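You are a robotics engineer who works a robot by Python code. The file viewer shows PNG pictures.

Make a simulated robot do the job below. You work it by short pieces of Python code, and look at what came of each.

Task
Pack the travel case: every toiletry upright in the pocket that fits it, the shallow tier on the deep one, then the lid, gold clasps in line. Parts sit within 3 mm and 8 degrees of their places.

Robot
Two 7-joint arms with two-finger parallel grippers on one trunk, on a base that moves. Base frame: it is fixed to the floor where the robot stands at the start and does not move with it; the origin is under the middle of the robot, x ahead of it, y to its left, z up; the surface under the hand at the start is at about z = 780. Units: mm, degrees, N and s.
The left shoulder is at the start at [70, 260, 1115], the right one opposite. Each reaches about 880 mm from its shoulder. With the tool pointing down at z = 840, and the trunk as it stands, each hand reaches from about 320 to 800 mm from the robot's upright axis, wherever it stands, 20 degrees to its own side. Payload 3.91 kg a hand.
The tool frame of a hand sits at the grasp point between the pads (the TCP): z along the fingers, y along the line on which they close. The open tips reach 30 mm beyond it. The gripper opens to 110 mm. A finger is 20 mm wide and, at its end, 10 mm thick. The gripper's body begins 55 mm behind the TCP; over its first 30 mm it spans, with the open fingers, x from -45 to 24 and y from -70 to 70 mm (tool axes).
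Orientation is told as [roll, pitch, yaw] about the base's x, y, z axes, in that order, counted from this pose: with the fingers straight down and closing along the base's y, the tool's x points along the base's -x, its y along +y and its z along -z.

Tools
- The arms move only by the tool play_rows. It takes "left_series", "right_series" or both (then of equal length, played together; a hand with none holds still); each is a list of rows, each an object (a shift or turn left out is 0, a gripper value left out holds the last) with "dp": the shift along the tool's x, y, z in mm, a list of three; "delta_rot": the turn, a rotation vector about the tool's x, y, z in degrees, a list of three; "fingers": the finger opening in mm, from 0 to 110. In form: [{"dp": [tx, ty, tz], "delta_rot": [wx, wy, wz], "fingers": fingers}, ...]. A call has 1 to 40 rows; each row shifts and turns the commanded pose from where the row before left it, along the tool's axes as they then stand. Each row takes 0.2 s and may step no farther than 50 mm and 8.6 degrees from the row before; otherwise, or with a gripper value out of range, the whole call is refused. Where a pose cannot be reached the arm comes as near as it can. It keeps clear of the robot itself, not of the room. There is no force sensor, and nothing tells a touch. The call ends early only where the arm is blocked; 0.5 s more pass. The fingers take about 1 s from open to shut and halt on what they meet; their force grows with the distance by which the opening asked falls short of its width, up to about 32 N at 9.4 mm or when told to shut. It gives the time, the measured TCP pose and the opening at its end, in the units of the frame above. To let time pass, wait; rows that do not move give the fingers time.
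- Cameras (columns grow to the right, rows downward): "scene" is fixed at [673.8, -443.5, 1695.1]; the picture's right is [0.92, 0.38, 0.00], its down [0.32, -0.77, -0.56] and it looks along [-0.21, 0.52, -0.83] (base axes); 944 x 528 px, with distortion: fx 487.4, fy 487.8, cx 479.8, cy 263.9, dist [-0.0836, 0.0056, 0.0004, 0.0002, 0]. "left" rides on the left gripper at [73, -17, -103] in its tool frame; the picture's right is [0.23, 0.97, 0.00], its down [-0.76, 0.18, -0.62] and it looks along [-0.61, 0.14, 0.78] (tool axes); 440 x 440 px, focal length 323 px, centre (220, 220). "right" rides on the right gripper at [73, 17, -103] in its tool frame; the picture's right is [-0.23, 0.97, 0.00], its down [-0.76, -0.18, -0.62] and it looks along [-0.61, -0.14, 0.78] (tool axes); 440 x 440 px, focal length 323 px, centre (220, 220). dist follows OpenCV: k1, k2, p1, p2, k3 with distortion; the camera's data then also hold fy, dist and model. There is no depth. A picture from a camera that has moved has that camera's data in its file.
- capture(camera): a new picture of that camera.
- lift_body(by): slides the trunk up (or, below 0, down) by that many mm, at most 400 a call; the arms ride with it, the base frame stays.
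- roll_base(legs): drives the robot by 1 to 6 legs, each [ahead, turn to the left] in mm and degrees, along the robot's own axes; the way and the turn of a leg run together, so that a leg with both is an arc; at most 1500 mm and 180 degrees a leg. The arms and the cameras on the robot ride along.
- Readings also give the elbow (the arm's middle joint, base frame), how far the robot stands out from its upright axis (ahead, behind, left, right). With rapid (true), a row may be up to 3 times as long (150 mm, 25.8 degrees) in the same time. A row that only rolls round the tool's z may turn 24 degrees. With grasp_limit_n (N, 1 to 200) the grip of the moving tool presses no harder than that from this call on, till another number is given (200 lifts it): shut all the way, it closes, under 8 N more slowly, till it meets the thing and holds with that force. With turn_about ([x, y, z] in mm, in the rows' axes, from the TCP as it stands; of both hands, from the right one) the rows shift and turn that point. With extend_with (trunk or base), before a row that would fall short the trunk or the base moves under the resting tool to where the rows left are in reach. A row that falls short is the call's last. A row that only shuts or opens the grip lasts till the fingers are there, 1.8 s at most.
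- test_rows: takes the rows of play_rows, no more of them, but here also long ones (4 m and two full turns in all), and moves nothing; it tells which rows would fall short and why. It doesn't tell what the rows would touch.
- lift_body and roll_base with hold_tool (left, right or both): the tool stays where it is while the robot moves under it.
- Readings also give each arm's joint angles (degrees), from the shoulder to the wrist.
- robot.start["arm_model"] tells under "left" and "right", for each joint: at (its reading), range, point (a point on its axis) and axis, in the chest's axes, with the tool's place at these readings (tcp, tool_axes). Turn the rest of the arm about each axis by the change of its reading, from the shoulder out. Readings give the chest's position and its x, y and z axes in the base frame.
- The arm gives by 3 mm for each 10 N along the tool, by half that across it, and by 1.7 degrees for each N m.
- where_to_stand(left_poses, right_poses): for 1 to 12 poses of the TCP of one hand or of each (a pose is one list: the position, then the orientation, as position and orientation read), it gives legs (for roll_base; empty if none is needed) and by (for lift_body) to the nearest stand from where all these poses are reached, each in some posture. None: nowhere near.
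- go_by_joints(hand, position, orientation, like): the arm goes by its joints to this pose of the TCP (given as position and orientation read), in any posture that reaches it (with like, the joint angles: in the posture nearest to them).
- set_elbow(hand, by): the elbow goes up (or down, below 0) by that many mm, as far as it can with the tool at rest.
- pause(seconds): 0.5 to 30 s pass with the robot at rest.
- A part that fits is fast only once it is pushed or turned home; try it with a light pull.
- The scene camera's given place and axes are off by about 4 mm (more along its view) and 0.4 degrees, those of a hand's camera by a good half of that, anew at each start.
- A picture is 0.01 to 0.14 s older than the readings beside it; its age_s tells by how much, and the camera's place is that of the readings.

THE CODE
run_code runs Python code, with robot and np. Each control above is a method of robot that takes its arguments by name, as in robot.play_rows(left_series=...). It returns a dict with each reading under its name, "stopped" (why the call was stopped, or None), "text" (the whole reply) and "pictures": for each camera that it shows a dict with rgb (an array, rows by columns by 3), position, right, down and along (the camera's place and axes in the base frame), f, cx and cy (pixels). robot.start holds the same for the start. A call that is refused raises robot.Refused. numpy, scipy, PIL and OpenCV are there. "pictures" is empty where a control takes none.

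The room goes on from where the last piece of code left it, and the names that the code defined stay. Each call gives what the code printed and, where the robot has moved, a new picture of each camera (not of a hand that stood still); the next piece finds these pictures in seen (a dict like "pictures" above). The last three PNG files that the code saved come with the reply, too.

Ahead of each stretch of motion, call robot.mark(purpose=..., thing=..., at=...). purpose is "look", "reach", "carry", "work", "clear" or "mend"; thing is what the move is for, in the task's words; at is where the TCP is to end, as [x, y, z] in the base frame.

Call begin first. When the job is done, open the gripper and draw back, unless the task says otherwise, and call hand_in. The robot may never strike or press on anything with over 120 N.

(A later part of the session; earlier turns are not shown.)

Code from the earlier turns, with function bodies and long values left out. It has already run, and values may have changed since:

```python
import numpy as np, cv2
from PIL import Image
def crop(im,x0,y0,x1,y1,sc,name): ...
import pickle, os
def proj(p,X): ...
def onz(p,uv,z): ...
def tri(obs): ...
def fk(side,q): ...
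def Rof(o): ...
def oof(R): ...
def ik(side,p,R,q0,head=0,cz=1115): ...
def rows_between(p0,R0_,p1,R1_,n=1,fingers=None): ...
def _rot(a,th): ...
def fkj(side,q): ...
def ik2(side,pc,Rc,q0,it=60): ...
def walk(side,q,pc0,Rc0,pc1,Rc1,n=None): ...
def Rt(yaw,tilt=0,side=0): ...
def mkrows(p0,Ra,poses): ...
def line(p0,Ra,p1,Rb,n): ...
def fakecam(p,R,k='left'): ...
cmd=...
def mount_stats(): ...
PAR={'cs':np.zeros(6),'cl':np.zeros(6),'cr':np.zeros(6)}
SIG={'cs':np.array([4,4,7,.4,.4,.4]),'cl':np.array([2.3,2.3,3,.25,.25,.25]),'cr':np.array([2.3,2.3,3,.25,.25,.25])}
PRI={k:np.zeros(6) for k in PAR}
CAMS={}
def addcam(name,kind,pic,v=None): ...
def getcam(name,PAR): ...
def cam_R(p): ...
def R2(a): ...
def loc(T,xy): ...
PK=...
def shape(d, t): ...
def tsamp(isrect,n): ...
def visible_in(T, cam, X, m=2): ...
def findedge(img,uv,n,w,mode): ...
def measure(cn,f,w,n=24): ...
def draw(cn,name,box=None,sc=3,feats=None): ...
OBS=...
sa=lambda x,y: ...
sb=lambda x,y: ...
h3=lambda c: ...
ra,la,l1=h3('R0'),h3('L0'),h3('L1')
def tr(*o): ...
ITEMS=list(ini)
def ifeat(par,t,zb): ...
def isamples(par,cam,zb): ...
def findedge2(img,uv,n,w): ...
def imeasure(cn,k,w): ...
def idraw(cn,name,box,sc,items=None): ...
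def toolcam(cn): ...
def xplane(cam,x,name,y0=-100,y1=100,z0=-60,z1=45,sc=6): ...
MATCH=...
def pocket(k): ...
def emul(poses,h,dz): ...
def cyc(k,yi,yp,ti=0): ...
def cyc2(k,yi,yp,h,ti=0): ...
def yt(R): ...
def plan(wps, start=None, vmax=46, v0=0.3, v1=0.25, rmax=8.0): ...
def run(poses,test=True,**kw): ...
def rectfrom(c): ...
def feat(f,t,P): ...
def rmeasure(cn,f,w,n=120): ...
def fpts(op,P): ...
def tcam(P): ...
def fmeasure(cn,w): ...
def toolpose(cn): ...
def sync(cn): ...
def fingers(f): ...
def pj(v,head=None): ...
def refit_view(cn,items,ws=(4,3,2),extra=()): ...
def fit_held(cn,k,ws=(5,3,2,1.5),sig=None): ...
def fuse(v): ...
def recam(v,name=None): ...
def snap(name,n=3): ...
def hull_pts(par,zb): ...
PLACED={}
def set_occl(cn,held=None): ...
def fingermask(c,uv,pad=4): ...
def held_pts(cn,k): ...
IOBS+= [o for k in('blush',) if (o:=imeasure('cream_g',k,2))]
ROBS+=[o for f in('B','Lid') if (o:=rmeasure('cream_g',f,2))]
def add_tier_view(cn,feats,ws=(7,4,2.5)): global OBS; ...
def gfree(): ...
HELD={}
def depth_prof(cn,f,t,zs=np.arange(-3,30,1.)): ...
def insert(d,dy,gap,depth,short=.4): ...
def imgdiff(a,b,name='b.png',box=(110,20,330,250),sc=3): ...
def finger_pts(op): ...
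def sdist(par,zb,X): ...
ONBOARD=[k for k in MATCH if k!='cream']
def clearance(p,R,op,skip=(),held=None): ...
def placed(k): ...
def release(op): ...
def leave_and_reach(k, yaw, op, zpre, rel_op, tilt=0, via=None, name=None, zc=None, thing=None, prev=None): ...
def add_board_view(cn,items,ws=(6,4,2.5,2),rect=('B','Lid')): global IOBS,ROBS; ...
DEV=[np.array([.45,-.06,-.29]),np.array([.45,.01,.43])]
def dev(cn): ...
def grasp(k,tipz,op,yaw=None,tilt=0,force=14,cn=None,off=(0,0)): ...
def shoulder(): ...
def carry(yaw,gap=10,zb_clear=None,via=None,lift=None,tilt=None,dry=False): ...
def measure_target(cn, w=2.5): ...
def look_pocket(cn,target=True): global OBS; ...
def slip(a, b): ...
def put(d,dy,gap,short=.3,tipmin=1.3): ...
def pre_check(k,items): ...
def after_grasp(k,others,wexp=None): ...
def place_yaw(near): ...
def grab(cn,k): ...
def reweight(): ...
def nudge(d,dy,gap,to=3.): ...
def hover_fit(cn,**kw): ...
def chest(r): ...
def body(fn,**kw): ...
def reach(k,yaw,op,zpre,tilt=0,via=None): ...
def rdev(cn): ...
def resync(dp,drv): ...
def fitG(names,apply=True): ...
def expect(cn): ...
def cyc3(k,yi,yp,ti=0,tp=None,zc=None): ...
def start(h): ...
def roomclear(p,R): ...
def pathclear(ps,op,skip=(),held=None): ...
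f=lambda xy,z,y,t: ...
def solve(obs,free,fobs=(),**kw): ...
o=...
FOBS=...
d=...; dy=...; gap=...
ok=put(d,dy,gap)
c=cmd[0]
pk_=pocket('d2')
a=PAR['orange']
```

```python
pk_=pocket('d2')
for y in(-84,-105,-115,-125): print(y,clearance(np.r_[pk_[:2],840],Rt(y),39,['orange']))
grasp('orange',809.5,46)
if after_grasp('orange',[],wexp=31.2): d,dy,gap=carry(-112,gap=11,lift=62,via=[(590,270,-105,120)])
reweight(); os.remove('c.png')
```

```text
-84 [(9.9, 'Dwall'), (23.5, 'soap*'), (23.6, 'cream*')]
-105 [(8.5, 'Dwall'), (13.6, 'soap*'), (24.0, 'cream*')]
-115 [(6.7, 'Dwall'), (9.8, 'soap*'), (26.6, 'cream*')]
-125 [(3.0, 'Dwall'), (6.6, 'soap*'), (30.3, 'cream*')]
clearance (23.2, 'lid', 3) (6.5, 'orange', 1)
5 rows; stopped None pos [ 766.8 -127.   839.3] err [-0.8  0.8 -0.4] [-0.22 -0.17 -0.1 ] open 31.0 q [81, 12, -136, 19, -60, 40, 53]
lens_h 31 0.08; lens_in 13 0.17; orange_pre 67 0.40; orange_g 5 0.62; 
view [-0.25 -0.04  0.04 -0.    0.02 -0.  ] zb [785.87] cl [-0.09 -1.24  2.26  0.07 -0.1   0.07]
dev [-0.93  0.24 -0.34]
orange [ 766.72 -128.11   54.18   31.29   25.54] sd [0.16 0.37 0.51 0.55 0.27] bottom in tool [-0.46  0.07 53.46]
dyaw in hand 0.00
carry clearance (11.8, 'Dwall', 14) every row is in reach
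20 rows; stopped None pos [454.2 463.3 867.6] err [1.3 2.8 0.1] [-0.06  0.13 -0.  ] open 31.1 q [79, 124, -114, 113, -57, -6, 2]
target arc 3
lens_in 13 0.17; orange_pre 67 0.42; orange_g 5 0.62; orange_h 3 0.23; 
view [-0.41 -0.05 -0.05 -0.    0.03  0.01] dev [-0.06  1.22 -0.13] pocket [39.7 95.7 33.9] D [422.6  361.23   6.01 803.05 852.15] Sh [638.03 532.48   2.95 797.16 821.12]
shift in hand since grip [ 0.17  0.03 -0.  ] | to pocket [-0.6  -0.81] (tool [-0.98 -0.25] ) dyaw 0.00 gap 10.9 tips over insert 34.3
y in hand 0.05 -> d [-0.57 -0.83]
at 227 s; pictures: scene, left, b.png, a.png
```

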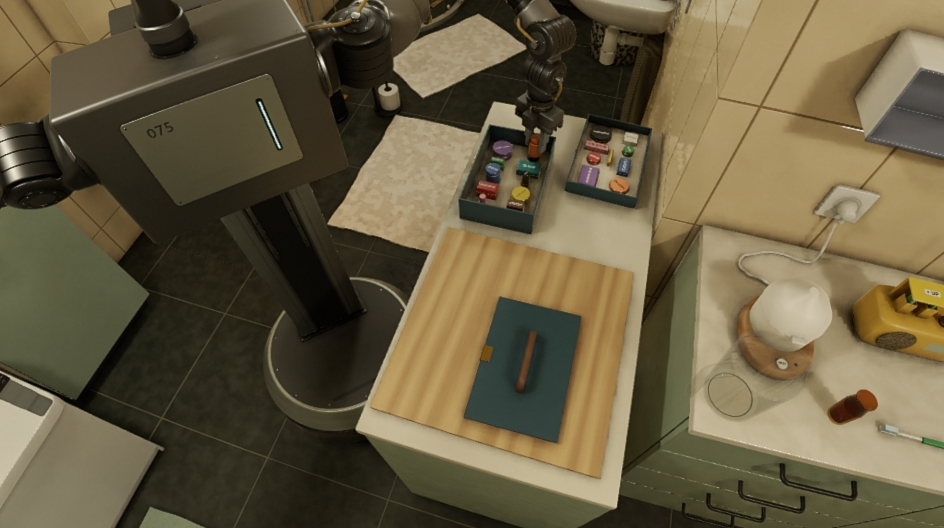

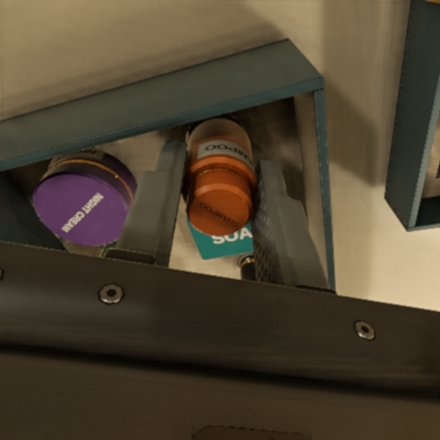

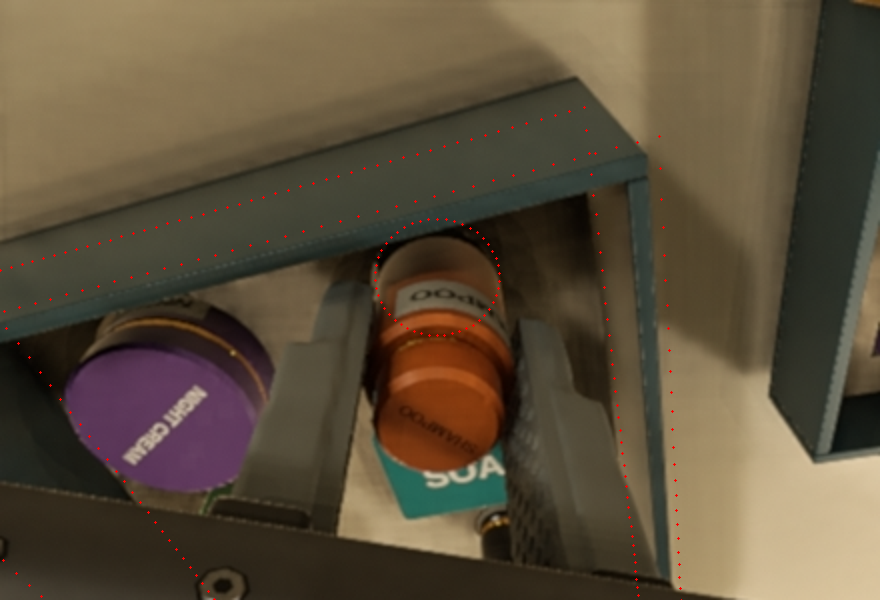

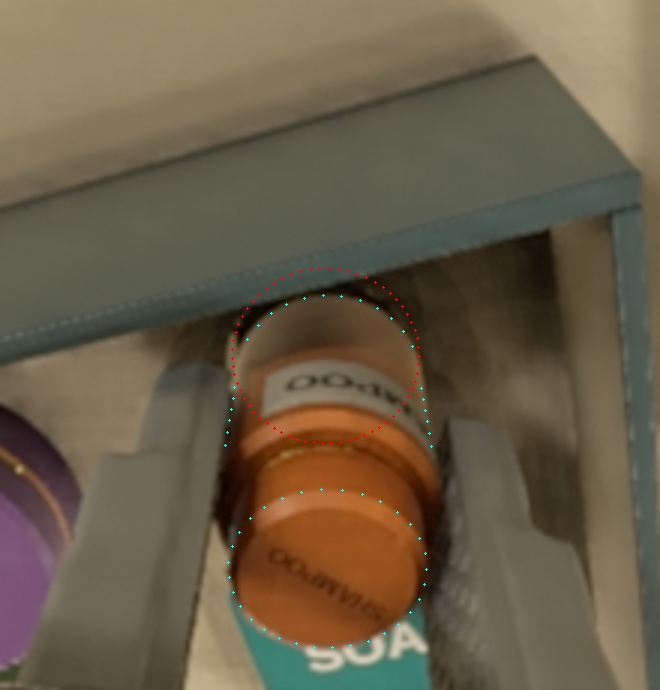

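```python
h2=lambda c:(lambda x,y:(c,np.array([x/2-.5,y/2-.5])))
hb=lambda c:(lambda x,y:(c,np.array([110+x/3-.5,20+y/3-.5])))
def onplane(o,z): return onz(getcam(o[0],PAR),o[1],z)[0]
for z in(852,855,858):
    print(z,[loc('D',onplane(o,z)[:2]).round(1).tolist() for o in (h3('cream_h')(181,499),h3('cream_h')(203,519),h2('polish_h')(207,457),h2('polish_h')(222,446),hb('orange_h')(641,172),hb('orange_h')(612,213),la(1256,82),l1(775,845))])
print('bottom',[loc('D',onplane(o,780)[:2]).round(1).tolist() for o in(h3('cream_h')(322,316),hb('orange_h')(535,57),h2('turn1')(294,175))])
for z in(819,822,825):
    print(z,[loc('Sh',onplane(o,z)[:2]).round(1).tolist() for o in (hb('blush_h')(25,18),hb('blush_h')(55,62),h2('pills_h2')(723,240),h2('pills_h2')(697,256),la(748,575),la(1253,652))])
crop(CAMS['orange_h']['pic']['rgb'],260,0,440,250,4,'a.png'); crop(CAMS['turn1']['pic']['rgb'],60,70,200,270,5,'b.png')
```

```text
852 [[-87.5, 132.4], [-87.4, 128.7], [-87.5, -132.7], [-84.2, -128.6], [86.1, 130.6], [82.6, 126.9], [86.9, 132.0], [86.7, -128.8]]
855 [[-85.2, 133.0], [-85.1, 129.4], [-86.7, -129.9], [-83.5, -125.9], [85.4, 131.6], [82.0, 128.0], [86.7, 130.3], [85.7, -126.8]]
858 [[-82.9, 133.5], [-82.8, 130.0], [-85.9, -127.1], [-82.8, -123.2], [84.7, 132.6], [81.4, 129.1], [86.5, 128.7], [84.6, -124.7]]
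bottom [[-88.7, 132.2], [85.9, 130.2], [86.9, -131.2]]
819 [[88.5, -131.6], [84.7, -128.1], [88.0, 131.3], [84.6, 127.1], [87.6, -131.0], [87.5, 132.8]]
822 [[87.8, -132.2], [84.2, -128.8], [86.4, 132.1], [83.1, 128.1], [85.7, -131.6], [85.6, 130.1]]
825 [[87.2, -132.8], [83.6, -129.5], [84.8, 133.0], [81.6, 129.0], [83.8, -132.3], [83.7, 127.3]]
at 227 s; pictures: a.png, b.png
```

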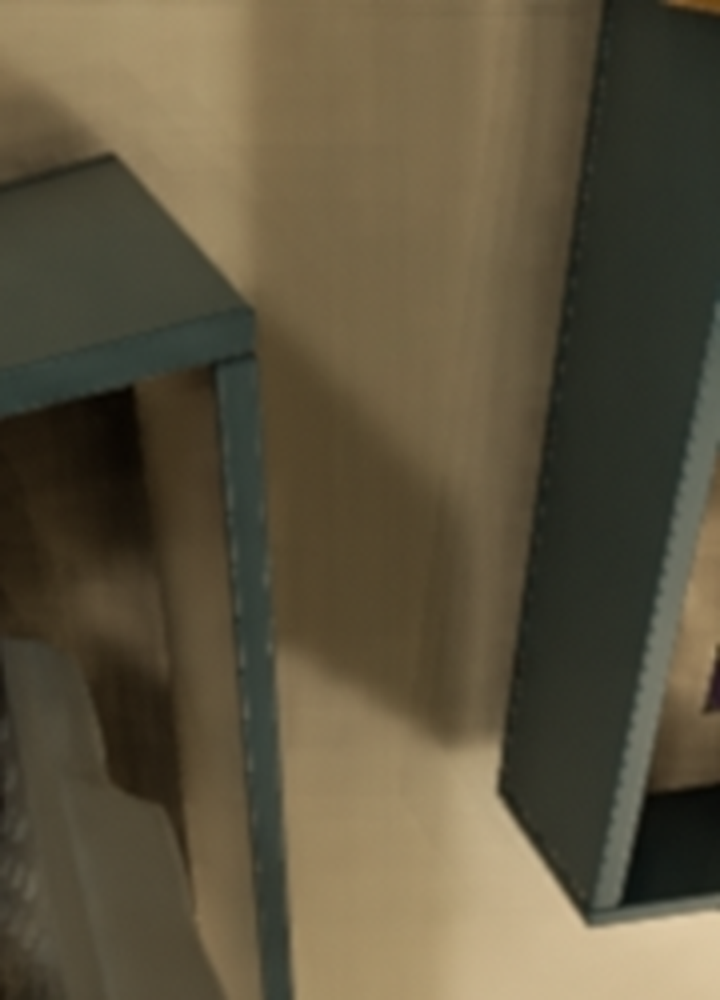

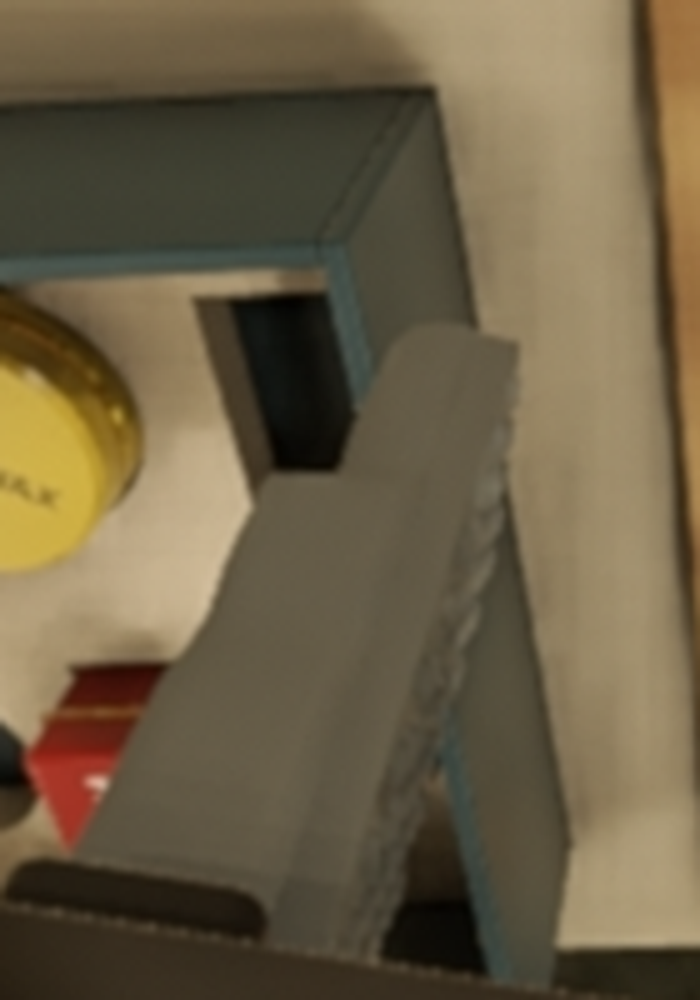

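```python
PAR['rim']=np.array([175,264.6,3.5]); PAR['zbot']=np.array([780.,786.]); PRI['zbot']=PAR['zbot'].copy(); SIG['zbot']=np.array([2.,3])
RIM={T+w:(T,w) for T in('D','Sh') for w in('_o','_i','_b')}
_feat2=feat
def feat(f,t,P):
    if f in RIM:
        Tn,w=RIM[f]; T=P[Tn]; dm=P['rim'][:2]-(2*P['rim'][2] if w=='_i' else 0); xy,n=shape(dm,t); Q=R2(T[2])
        z=T[4] if w!='_b' else (P['zbot'][0] if Tn=='D' else T[3]-797.2+P['zbot'][1])
        return np.c_[xy@Q.T+T[:2],np.full(len(t),z)],np.c_[n@Q.T,np.zeros(len(t))]
    return _feat2(f,t,P)
def solve(obs,free,fobs=(),verbose=True,nf=8):
    if not obs and not fobs: return {k:np.zeros(len(PAR[k])) for k in free}
    idx=np.cumsum([0]+[len(PAR[k]) for k in free]); sl={k:slice(idx[i],idx[i+1]) for i,k in enumerate(free)}
    def deps(o):
        f=o['f']; d=[CAMS[o['cam']]['kind'],'v'+o['cam']]
        if f in PK: d+=[f,PK[f][0],'eb']
        elif f in RIM: d+=[RIM[f][0],'rim','zbot']
        elif ':' in f: d+=[f.split(':')[0],'dim','eb']
        else: d+=[f,'zb']
        return d
    blocks=[(deps(o),o) for o in obs]+[(['cl','fin'],o) for o in fobs]
    def res(o,P,cc):
        if 'op' in o: return ((proj(tcam(P),fpts(o['op'],P)[0])-o['m'])*o['n']).sum(1)[o['ok']]
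        if o['cam'] not in cc: cc[o['cam']]=getcam(o['cam'],P)
        f=o['f']; e=P['eb'][int(CAMS[o['cam']]['kind']=='cs')] if(f in PK or ':' in f) else 0
        return ((proj(cc[o['cam']],feat(f,o['t'],P)[0])-o['m'])*o['n']).sum(1)+e
    sg=[(1.5 if 'op' in o else o.get('sg',2.0 if o['f'] in ITEMS else .7)) for _,o in blocks]
    for it in range(nf):
        cc={}; r0=[res(o,PAR,cc) for _,o in blocks]; off=np.cumsum([0]+[len(a) for a in r0]); J=np.zeros((off[-1],idx[-1]))
        for k in free:
            bl=[i for i,(d,_) in enumerate(blocks) if k in d]
            for j in range(len(PAR[k])):
                P=dict(PAR); P[k]=PAR[k].copy(); P[k][j]+=1e-3; c2={} if (k in('cs','cl','cr') or k[0]=='v') else cc
                for i in bl: J[off[i]:off[i+1],sl[k].start+j]=(res(blocks[i][1],P,c2)-r0[i])/1e-3
        r=np.concatenate(r0); W=np.concatenate([np.full(len(a),1/q**2) for a,q in zip(r0,sg)])/(1+(r/(1.5 if it<2 else .6))**2)
        A=J.T@(J*W[:,None])+np.eye(idx[-1])*1e-3; b=-J.T@(W*r)
        for k in free:
            if k in SIG: A[sl[k],sl[k]]+=np.diag(1/SIG[k]**2); b[sl[k]]-=(PAR[k]-PRI[k])/SIG[k]**2
        dx=np.linalg.solve(A,b)
        for k in free: PAR[k]=PAR[k]+dx[sl[k]]
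        if it>=2 and abs(dx).max()<.02: break
    sd=np.sqrt(np.diag(np.linalg.inv(A)))
    if verbose:
        for cn in list(CAMS)[-2:]:
            a=[r0[i] for i,(_,o) in enumerate(blocks) if o.get('cam')==cn]
            if a: a=np.concatenate(a); print(cn,len(a),'%.2f'%np.median(abs(a)),end='; ')
        print()
    return {k:sd[sl[k]] for k in free}
def rimmeasure(cn,f,w,n=200,extra=None):
    c=CAMS[cn]; cam=getcam(cn,PAR); t=(np.arange(n)+.5)/n; t=t[(abs((t*4)%1-.5)<.46)]; X,N=feat(f,t,PAR)
    ok=((X-cam['position'])@cam['along'])>30; v=cam['position']-X; fac=(v*N).sum(1)/np.linalg.norm(v,axis=1)
    if f.endswith('_b'): ok&=fac>.1
    ok&=~((abs(t-.625)<.025))   # clasp
    uv=proj(cam,X); tg=proj(cam,X+np.c_[-N[:,1],N[:,0],N[:,2]]*.5)-uv; nn=np.c_[tg[:,1],-tg[:,0]]; nn/=np.linalg.norm(nn,axis=1,keepdims=True)
    H,W=c['img'].shape[:2]; ok&=(uv[:,0]>w)&(uv[:,0]<W-w-1)&(uv[:,1]>w)&(uv[:,1]<H-w-1)
    if c['kind']=='cl':
        occ=c.get('occ'); 
        if occ is not None and not f.endswith('_b'): c['occ']=occ*(1-c['occ_placed'])
        ok&=fingermask(c,uv)
        if occ is not None: c['occ']=occ
    if extra: ok&=extra(X,uv)
    if ok.sum()<3: return None
    d=findedge2(c['img'],uv[ok],nn[ok],w); g=~np.isnan(d)
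    if g.sum()<3: return None
    return dict(cam=cn,f=f,t=t[ok][g],m=(uv[ok]+nn[ok]*d[:,None])[g],n=nn[ok][g],sg=1.5)
DR=['D_o','D_i','D_b']; SR=['Sh_o','Sh_i','Sh_b']
OBS[:]=[o for o in OBS if not o['f'].endswith(':top') and o['cam']!='orange_h']
PAR['D'][4]=852.3; PAR['Sh'][4]=820.3
def shiftview(cn,dxyz): PAR['v'+cn][:3]+=CAMS[cn]['Rc']@np.array(dxyz,float)
shiftview('orange_h',[1.2,1.95,0]); SIG['vorange_h']=np.array([1.5,1.5,1.5,.12,.12,.12])
dv=['L1','cream_h','cream_in','polish_h','soap_h','floss_h','plast_h','wax_h','lip_h','scent_h','turn1','orange_h']; sv=['L0','L1','buffer_h','eye_h','powder_h','balm_h','blush_h','green_h','pills_h','pills_h2','lens_h','orange_h']
_gf0=gfree
def gfree(): return _gf0()+['rim','zbot']
for w in(2,1.5):
    RO=[o for cn in dv for f in DR if (o:=rimmeasure(cn,f,w))]+[o for cn in sv for f in SR if (o:=rimmeasure(cn,f,w))]
    sd=solve(OBS+IOBS+ROBS+RO,gfree(),FOBS,nf=4)
for k in ['cl','zb','D','Sh','dim','rim','zbot','vorange_h']: print(k,PAR[k].round(2),sd[k].round(2))
print(dev('orange_h').round(2)); draw('orange_h','b.png',(0,0,440,300),3,DR+SR+['d2'])
d,dy,gap=hover_fit('orange_h')
```

```text
orange_g 5 0.65; orange_h 147 0.17; 
orange_g 5 0.65; orange_h 145 0.12; 
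cl [-0.08 -1.25  2.21  0.07 -0.1   0.08] [0.1  0.19 0.25 0.04 0.03 0.03]
zb [785.97] [0.37]
D [422.58 361.33   6.01 803.18 852.81] [0.13 0.13 0.04 0.32 0.32]
Sh [638.03 532.42   2.99 797.25 821.91] [0.15 0.14 0.04 0.33 0.34]
dim [167.02 256.87 176.19 266.23] [ 0.17  0.21 31.62 31.62]
rim [175.35 265.11   3.81] [0.15 0.19 0.04]
zbot [781.99 787.06] [0.62 0.33]
vorange_h [ 0.82 -1.57 -1.16  0.01 -0.04  0.01] [0.41 0.36 0.61 0.1  0.1  0.08]
[ 1.59  2.85 -0.2 ]
shift in hand since grip [ 0.18  0.03 -0.  ] | to pocket [-2.33 -2.46] (tool [-3.15 -1.25] ) dyaw 0.00 gap 10.6 tips over insert 34.1
y in hand 0.10 -> d [-2.28 -2.48]
at 227 s; pictures: b.png, a.png
```

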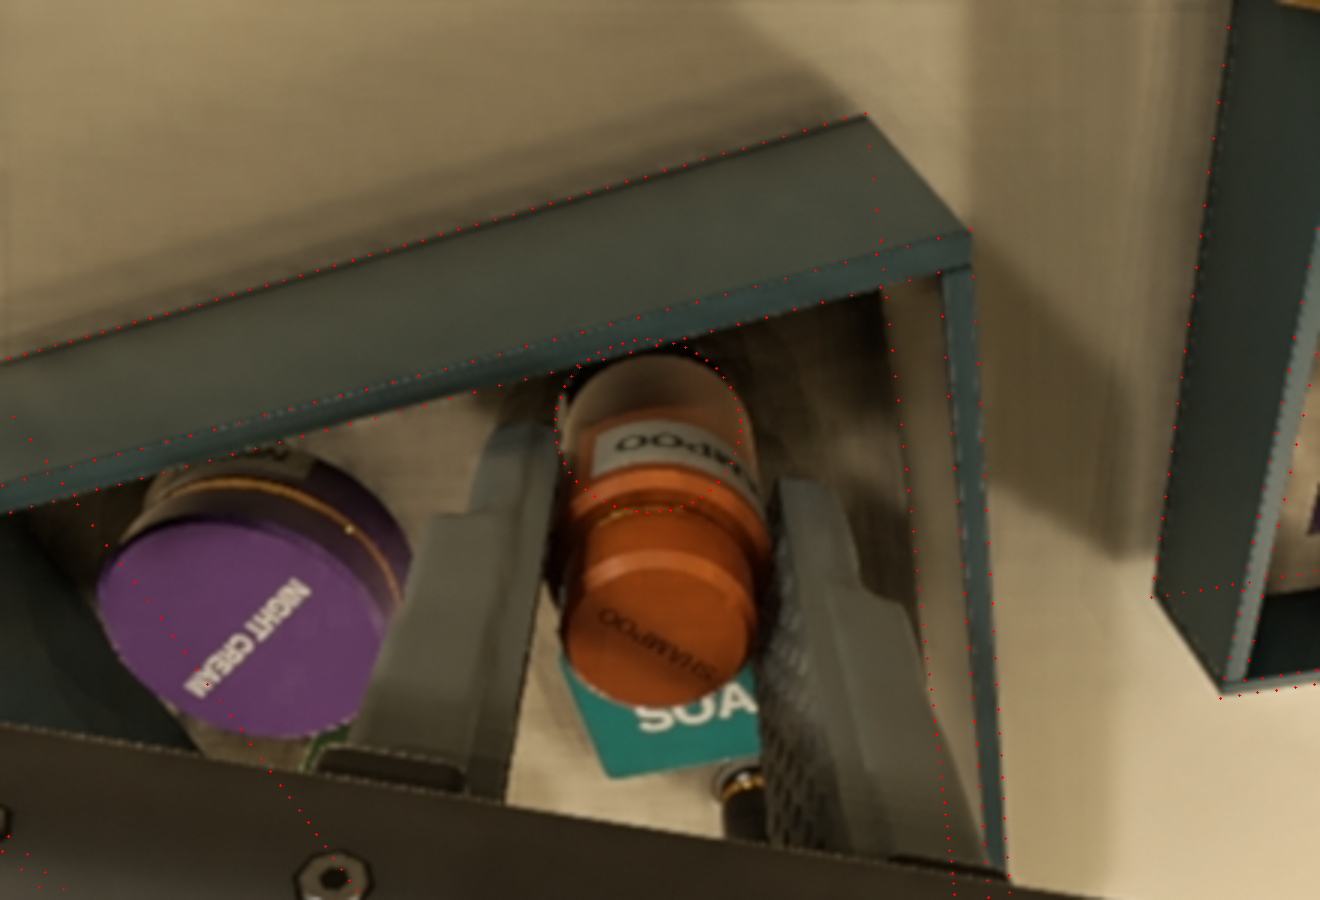

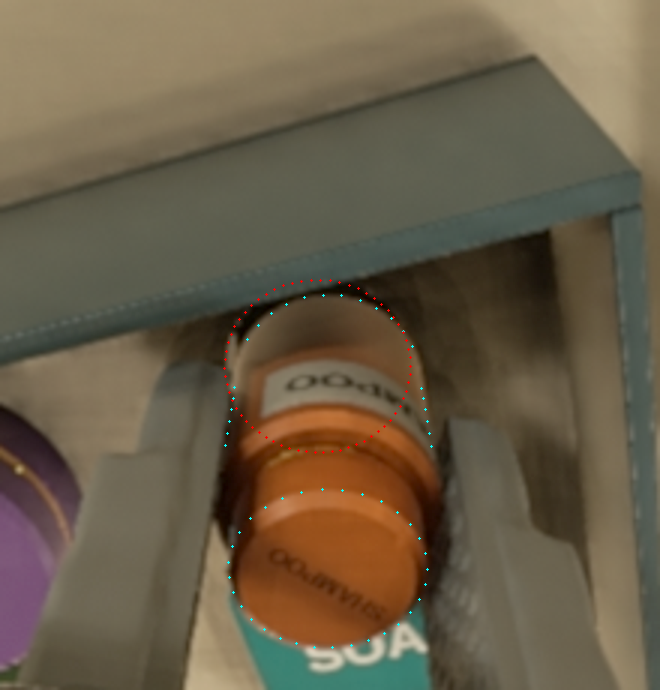

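```python
def look_rim(cn,feats,held=None,extra=None,starts=((0,0),),ws=(3,2,1.5),others=()):
    if cn not in CAMS: snap(cn)
    set_occl(cn,held); SIG['v'+cn]=np.array([1.5,1.5,1.2,.12,.12,.12]); best=None
    for s0 in starts:
        PAR['v'+cn]=np.zeros(6); shiftview(cn,[*s0,0])
        for w in ws:
            ob=[o for f in feats if (o:=rimmeasure(cn,f,w,extra=extra))]+[o for f in others if (o:=measure(cn,f,w,32))]; solve(ob,['v'+cn],verbose=False,nf=4)
        cam=getcam(cn,PAR); r=np.concatenate([((proj(cam,feat(o['f'],o['t'],PAR)[0])-o['m'])*o['n']).sum(1) for o in ob]); sc=(abs(r)<.4).sum()
        if best is None or sc>best[0]: best=(sc,len(r),PAR['v'+cn].copy(),ob)
    PAR['v'+cn]=best[2]; print(cn,'inliers',best[0],'of',best[1],'dev',dev(cn).round(2)); return best[3]
ST=[(x,y) for x in(-1.5,0,1.5) for y in(-1.5,0,1.5)]
e=dev('orange_h')-expect('orange_h'); p=cmd[0]+np.r_[d+e[:2],0]; dz=gap-e[2]-4; print(e.round(2))
run([(p-[0,0,dz*f],cmd[1],None) for f in(.4,.8,1)])
look_rim('orange_h2',DR+SR,HELD['pts'],starts=ST); d,dy,gap=hover_fit('orange_h2'); draw('orange_h2','b.png',(0,0,440,300),2,DR+SR+['d2'])
```

```text
[ 0.92  1.08 -0.09]
3 rows; stopped None pos [452.2 460.4 861.5] err [0.7 1.3 0.8] [-0.06  0.13 -0.  ] open 31.1 q [80, 124, -116, 113, -56, -7, 2]
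orange_h2 inliers 101 of 122 dev [0.41 0.85 0.18]
shift in hand since grip [ 0.2  -0.02 -0.  ] | to pocket [0.25 0.89] (tool [ 0.92 -0.1 ] ) dyaw 0.00 gap 4.3 tips over insert 27.8
y in hand 0.04 -> d [0.27 0.88]
at 228 s; pictures: scene, left, a.png, b.png
```

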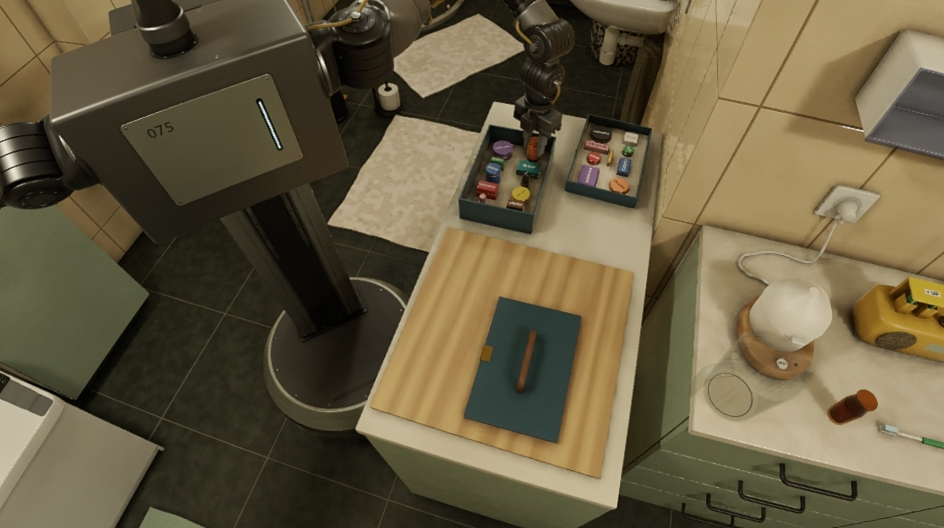

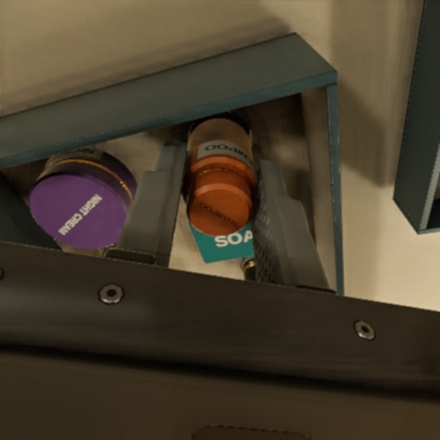

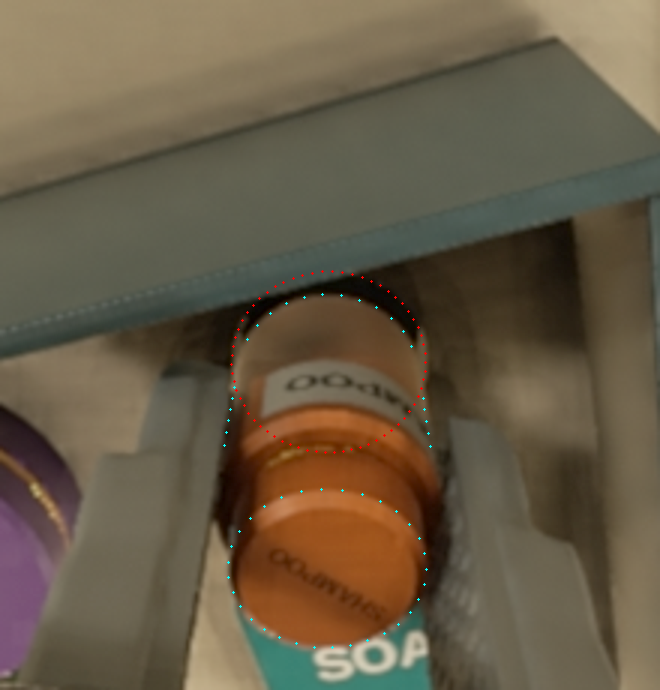

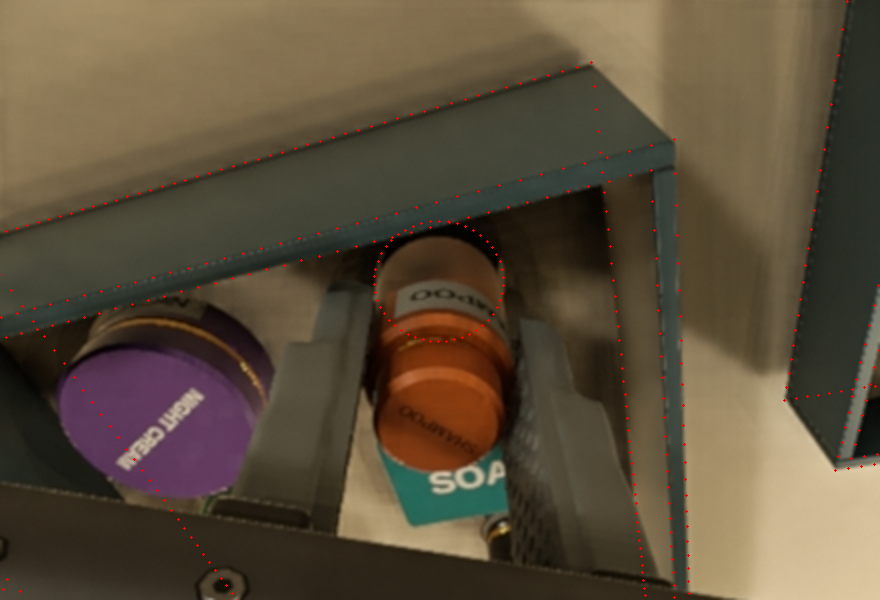

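```python
DF=[k for k in PK if k[0]=='d']+['D:ins']; SF=[k for k in PK if k[0]=='s']+['Sh:ins']
DEV[:]=[dev('orange_h2')]*3+[np.array([-.3,.5,-.2])]
ok=put(d,dy,gap); look_rim('orange_in',DR+SR,HELD['pts'],starts=ST); p,R=toolpose('orange_in'); print(ok,(p+R@HELD['b']-pocket('d2')).round(2))
T=PAR['Sh']; ITEMS.append('handle'); PAR['handle']=np.array([T[0],T[1],22,T[2]+90,48,7.]); PRI['handle']=PAR['handle'].copy(); SIG['handle']=np.array([2,2,6,2,4,2.])
zb0=PAR['zb']; PAR['zb']=T[3:4].copy(); hv=['lens_h','lens_in','balm_h','balm_in','buffer_h','buffer_in','L0']
for w in(5,3,2):
    ob=[o for cn in hv if (o:=imeasure(cn,'handle',w))]; sd=solve(ob,['handle'],verbose=False)
print(PAR['handle'].round(2),sd['handle'].round(2),T.round(2)); idraw('buffer_in','a.png',(230,40,400,150),5,['handle']); idraw('lens_h','b.png',(90,20,200,190),4,['handle']); PAR['zb']=zb0
```

```text
short of floor 0.3
6 rows; stopped None pos [451.7 462.4 840.2] err [-0.1  2.4 -0.6] [-0.15  0.17 -0.  ] open 31.1 q [81, 123, -120, 111, -53, -8, 1]
in: bottom vs pocket [ -0.43  -0.29 -16.  ] dev [-0.01  0.79 -0.16] slip px [ 0.88  0.   -0.25] opening 31.1
orange_in inliers 78 of 92 dev [0.27 1.33 0.32]
True [ -0.12   0.25 -15.52]
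[638.74 532.48  19.67  92.72  48.49   5.96] [0.1  0.09 0.48 0.29 0.23 0.18] [638.03 532.42   2.99 797.25 821.91]
at 230 s; pictures: scene, left, c.png, a.png, b.png
```

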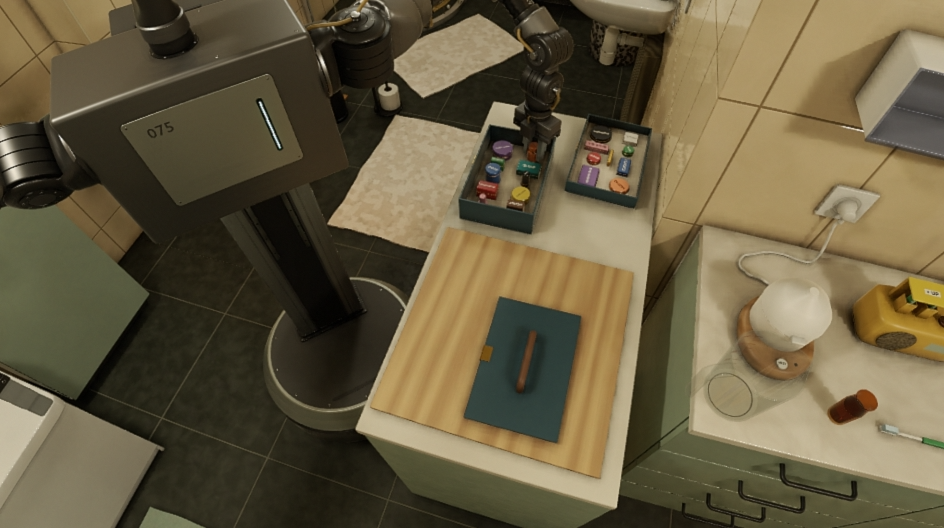

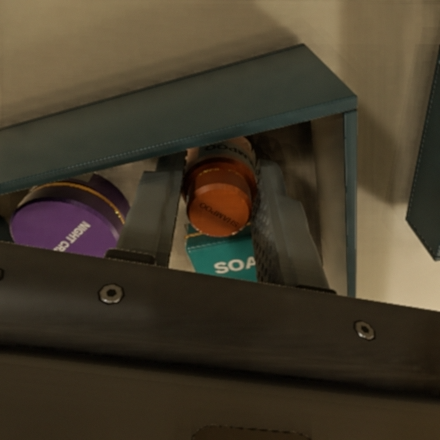

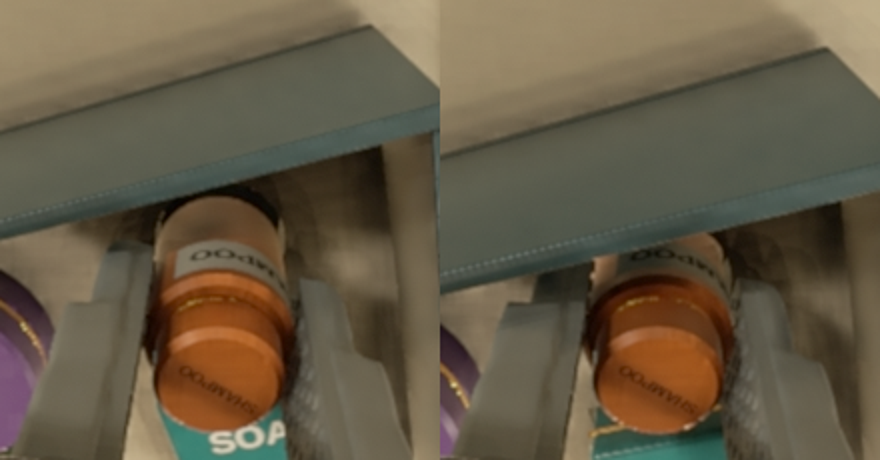

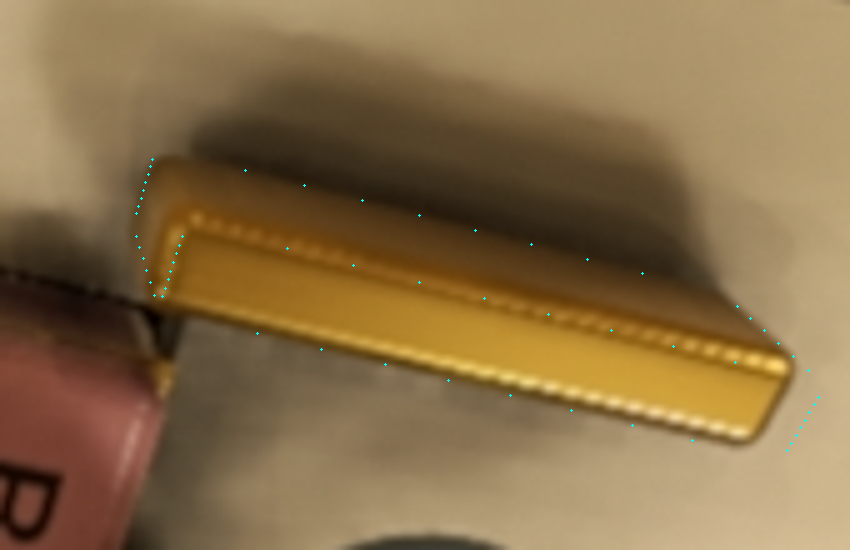

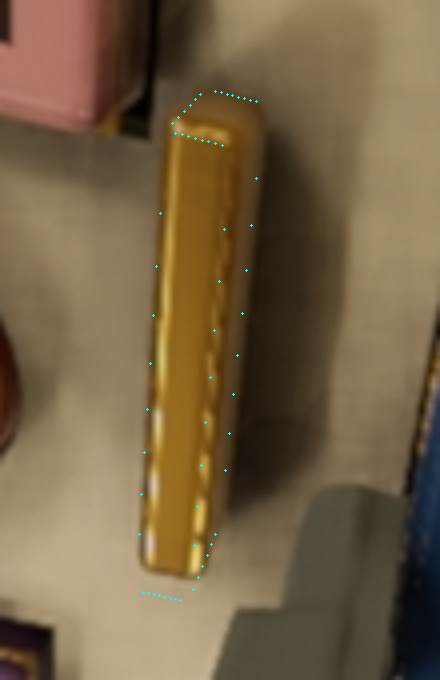

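```python
c=cmd[0].copy(); D_=PAR['D']; T=PAR['Sh']; L=PAR['Lid']
seq=[([c[0],c[1],900],cmd[1]),([*T[:2],900],Rt(-87)),([*T[:2],829.5],Rt(-87)),([*T[:2],915],Rt(-87)),([*D_[:2],915],Rt(-84)),([*D_[:2],895],Rt(-84)),([*D_[:2],945],Rt(-84)),([520,150,945],Rt(-84)),([*L[:2],890],Rt(-84)),([*L[:2],850],Rt(-84))]
print('as is',robot.test_rows(left_series=mkrows(cmd[0],cmd[1],[(p,R,None) for p,R in seq]))['text'])
seq2=seq[:3]+[(np.array(p)-[0,0,85],R) for p,R in seq[4:]]
print('trunk +85',robot.test_rows(left_series=mkrows(cmd[0],cmd[1],[(p,R,None) for p,R in seq2]))['text'])
lid=[([*L[:2],-85+z],Rt(-84)) for z in(960,)]+[([540,200,960-85],Rt(-84)),([*D_[:2],960-85],Rt(-84)),([*D_[:2],940-85],Rt(-84)),([*D_[:2],1000-85],Rt(-84))]
print('lid too',robot.test_rows(left_series=mkrows(cmd[0],cmd[1],[(p,R,None) for p,R in seq2+lid]))['text'])
```

```text
as is left hand would fall short: row 9, 10 (row 9: joint 1, 2 at its end (1 is at the shoulder); short by 46.0 mm and 0.0 degrees; another posture of the arm reaches the last pose; with extend_with the robot looks for a place from which the rows are in reach)
trunk +85 every row is in reach
lid too every row is in reach
at 230 s; pictures: scene
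```

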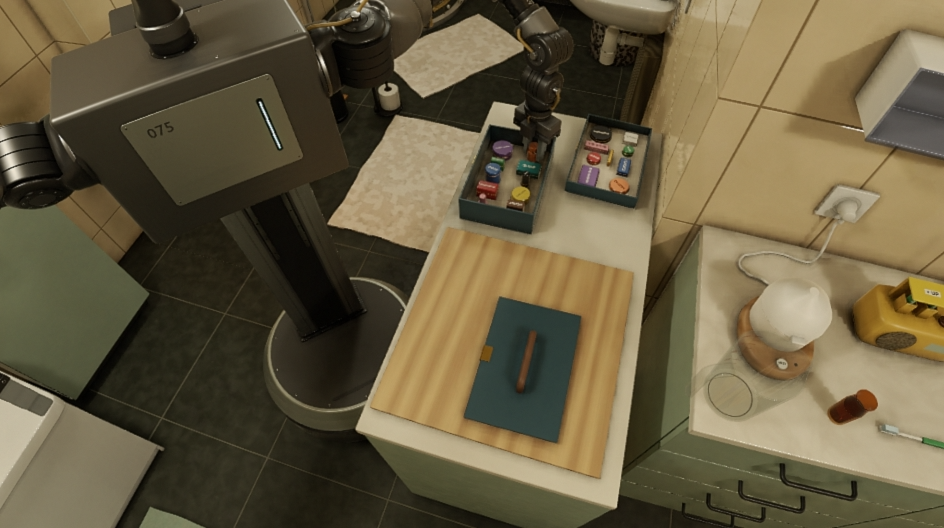

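```python
placed('orange'); c=cmd[0].copy(); y,t=yt(cmd[1]); T=PAR['Sh']
ps=plan([([c[0],c[1],900],y,0,24,37),([T[0],T[1],897],T[2]-90,0,30,17),([T[0],T[1],862],T[2]-90,0,0,17)],v0=.22,v1=.15)
ps=[(p,R,37 if (p[2]<892 and np.linalg.norm(p[:2]-c[:2])<60) else f) for p,R,f in ps]
print(pathclear(ps[1:],37,['orange']),pathclear(ps,37),robot.test_rows(left_series=mkrows(cmd[0],cmd[1],ps))['text'])
robot.mark(purpose='clear',thing='shampoo',at=c.tolist()); run([fingers(37)],test=False)
robot.mark(purpose='reach',thing='shallow tier',at=[T[0],T[1],829.5]); run(ps,test=False)
look_rim('tier_pre',SR,None,starts=ST,others=['Sh:ins'])
def scene_avg(name,n=5):
    cs=[robot.capture(camera='scene')['pictures']['scene'] for i in range(n)]; pic=dict(cs[-1]); pic['rgb']=np.mean([c['rgb'] for c in cs],0).round().astype(np.uint8); addcam(name,'cs',pic)
def pdraw(cn,name,box,sc,keys=None,feats=()):
    cam=getcam(cn,PAR); x0,y0,x1,y1=box; o=np.array(Image.fromarray(cam['rgb'][y0:y1,x0:x1]).resize(((x1-x0)*sc,(y1-y0)*sc),Image.BICUBIC)); o=np.clip((o/255.)**.8*255,0,255).astype(np.uint8)
    Xs=[ifeat(PLACED[k][0],np.c_[np.arange(24)/24,np.ones(24)],PLACED[k][1])[0] for k in (PLACED if keys is None else keys)]+[feat(f,np.arange(120)/120,PAR)[0] for f in feats]
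    for X in Xs:
        if (((X-cam['position'])@cam['along'])<20).any(): X=X[((X-cam['position'])@cam['along'])>20]
        if len(X)==0: continue
        for u in (proj(cam,X)-[x0,y0]+.5)*sc-.5:
            if abs(u).max()<5000: cv2.circle(o,(int(round(u[0])),int(round(u[1]))),1,(0,255,255),-1)
    Image.fromarray(o).save(name)
scene_avg('S3'); pdraw('S3','a.png',(450,110,665,240),7,feats=['D_o']); pdraw('tier_pre','b.png',(0,0,440,300),3,[k for k in PLACED if MATCH[k][0]=='s'],['Sh_o'])
```

```text
(9.0, 'Dwall', 0) (2.8, 'orange*', 0) every row is in reach
1 rows; stopped None pos [450.6 461.6 841.1] err [-1.2  1.6  0.3] [-0.15  0.17 -0.  ] open 39.6 q [82, 123, -121, 111, -54, -8, 1]
9 rows; stopped None pos [638.6 533.5 860.9] err [ 0.6  1.1 -1.1] [ 0.    0.   -0.19] open 18.3 q [75, 98, -112, 63, -57, 18, 12]
tier_pre inliers 41 of 78 dev [ 0.03  0.17 -0.31]
at 233 s; pictures: scene, left, a.png, b.png
```

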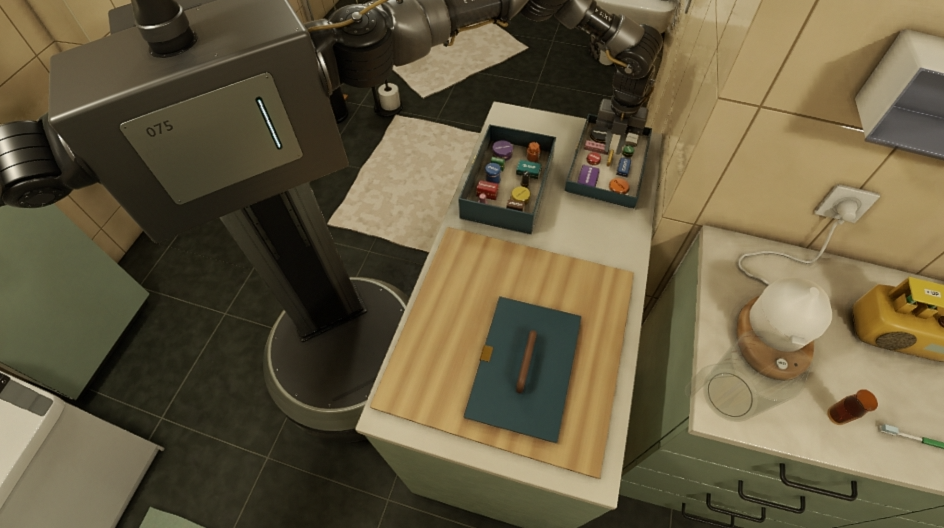

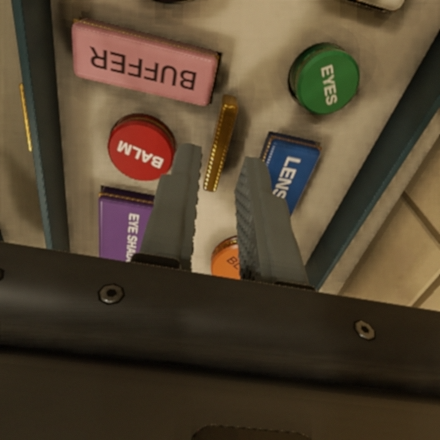

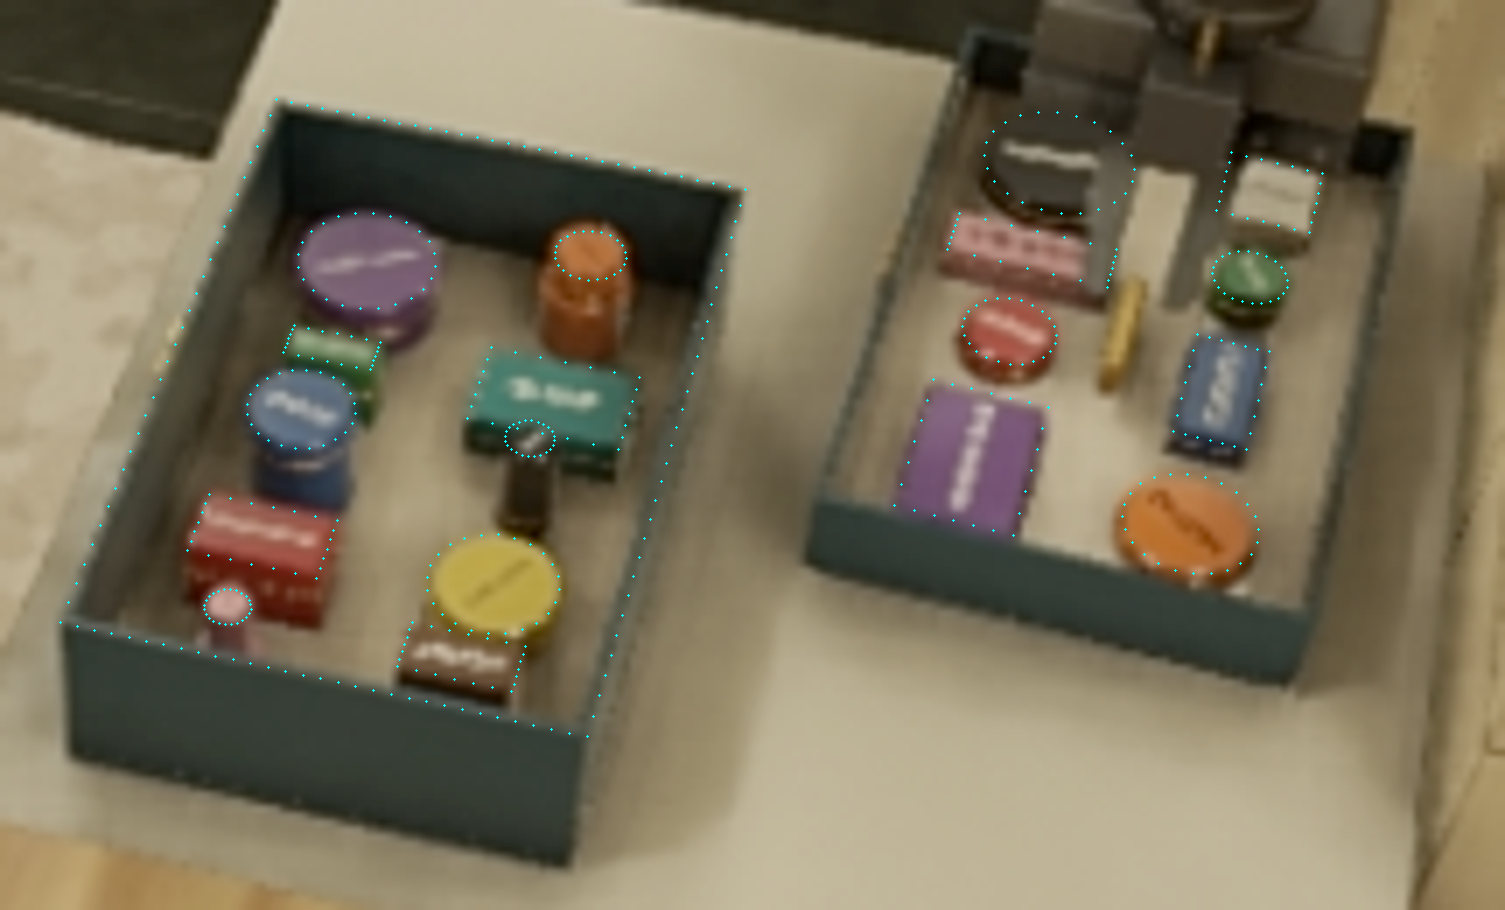

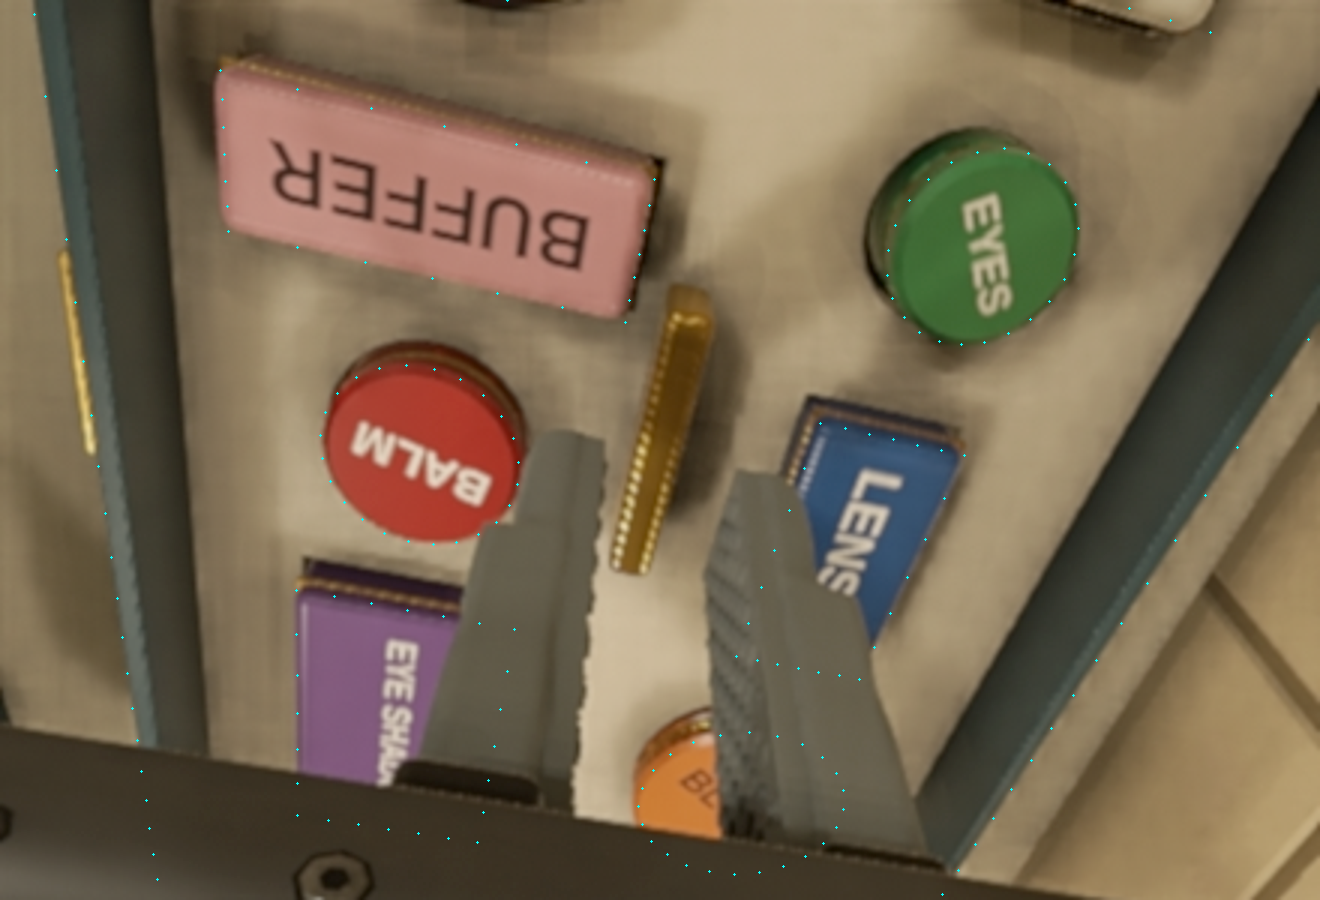

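```python
T=PAR['Sh']; tgt=np.array([T[0],T[1],829.8])-[0,.5,-.2]
ps=plan([([tgt[0],tgt[1],850],T[2]-90,0,3,16),(tgt,T[2]-90,0,0,16)],vmax=18,v0=.5)
X=finger_pts(17)@ps[-1][1].T+tgt; print(sorted((round(float(sdist(*PLACED[k],X).min()),1),k) for k in PLACED)[:3])
ps.append((ps[-1][0],ps[-1][1],0))
run(ps,grasp_limit_n=200); snap('tier_g'); set_occl('tier_g'); scene_avg('S4')
PAR['handle']=np.array([T[0],T[1],17.5,T[2]+90,46,6.3]); PRI['handle']=PAR['handle'].copy(); SIG['handle']=np.array([.3,.3,4,.2,3,1.])
zb0=PAR['zb']; PAR['zb']=T[3:4].copy()
for w in(3,2,1.5):
    ob=[o for cn in hv+['tier_pre'] if (o:=imeasure(cn,'handle',w))]; sd=solve(ob,['handle'],verbose=False)
print(PAR['handle'].round(2)); PAR['zb']=zb0
look_rim('tier_g',SR,None,starts=ST,others=['Sh:ins'])
draw('tier_g','a.png',(0,0,440,300),3,SR+SF)
```

```text
[(4.2, 'balm'), (8.1, 'lens'), (10.1, 'buffer')]
5 rows; stopped None pos [639.2 534.5 830.1] err [1.2 2.6 0.1] [-0.01  0.1  -0.19] open 7.6 q [73, 95, -120, 62, -47, 22, 17]
[638.38 532.36  16.84  92.98  47.14   6.76]
tier_g inliers 22 of 51 dev [0.08 0.46 0.72]
at 235 s; pictures: scene, left, a.png
```

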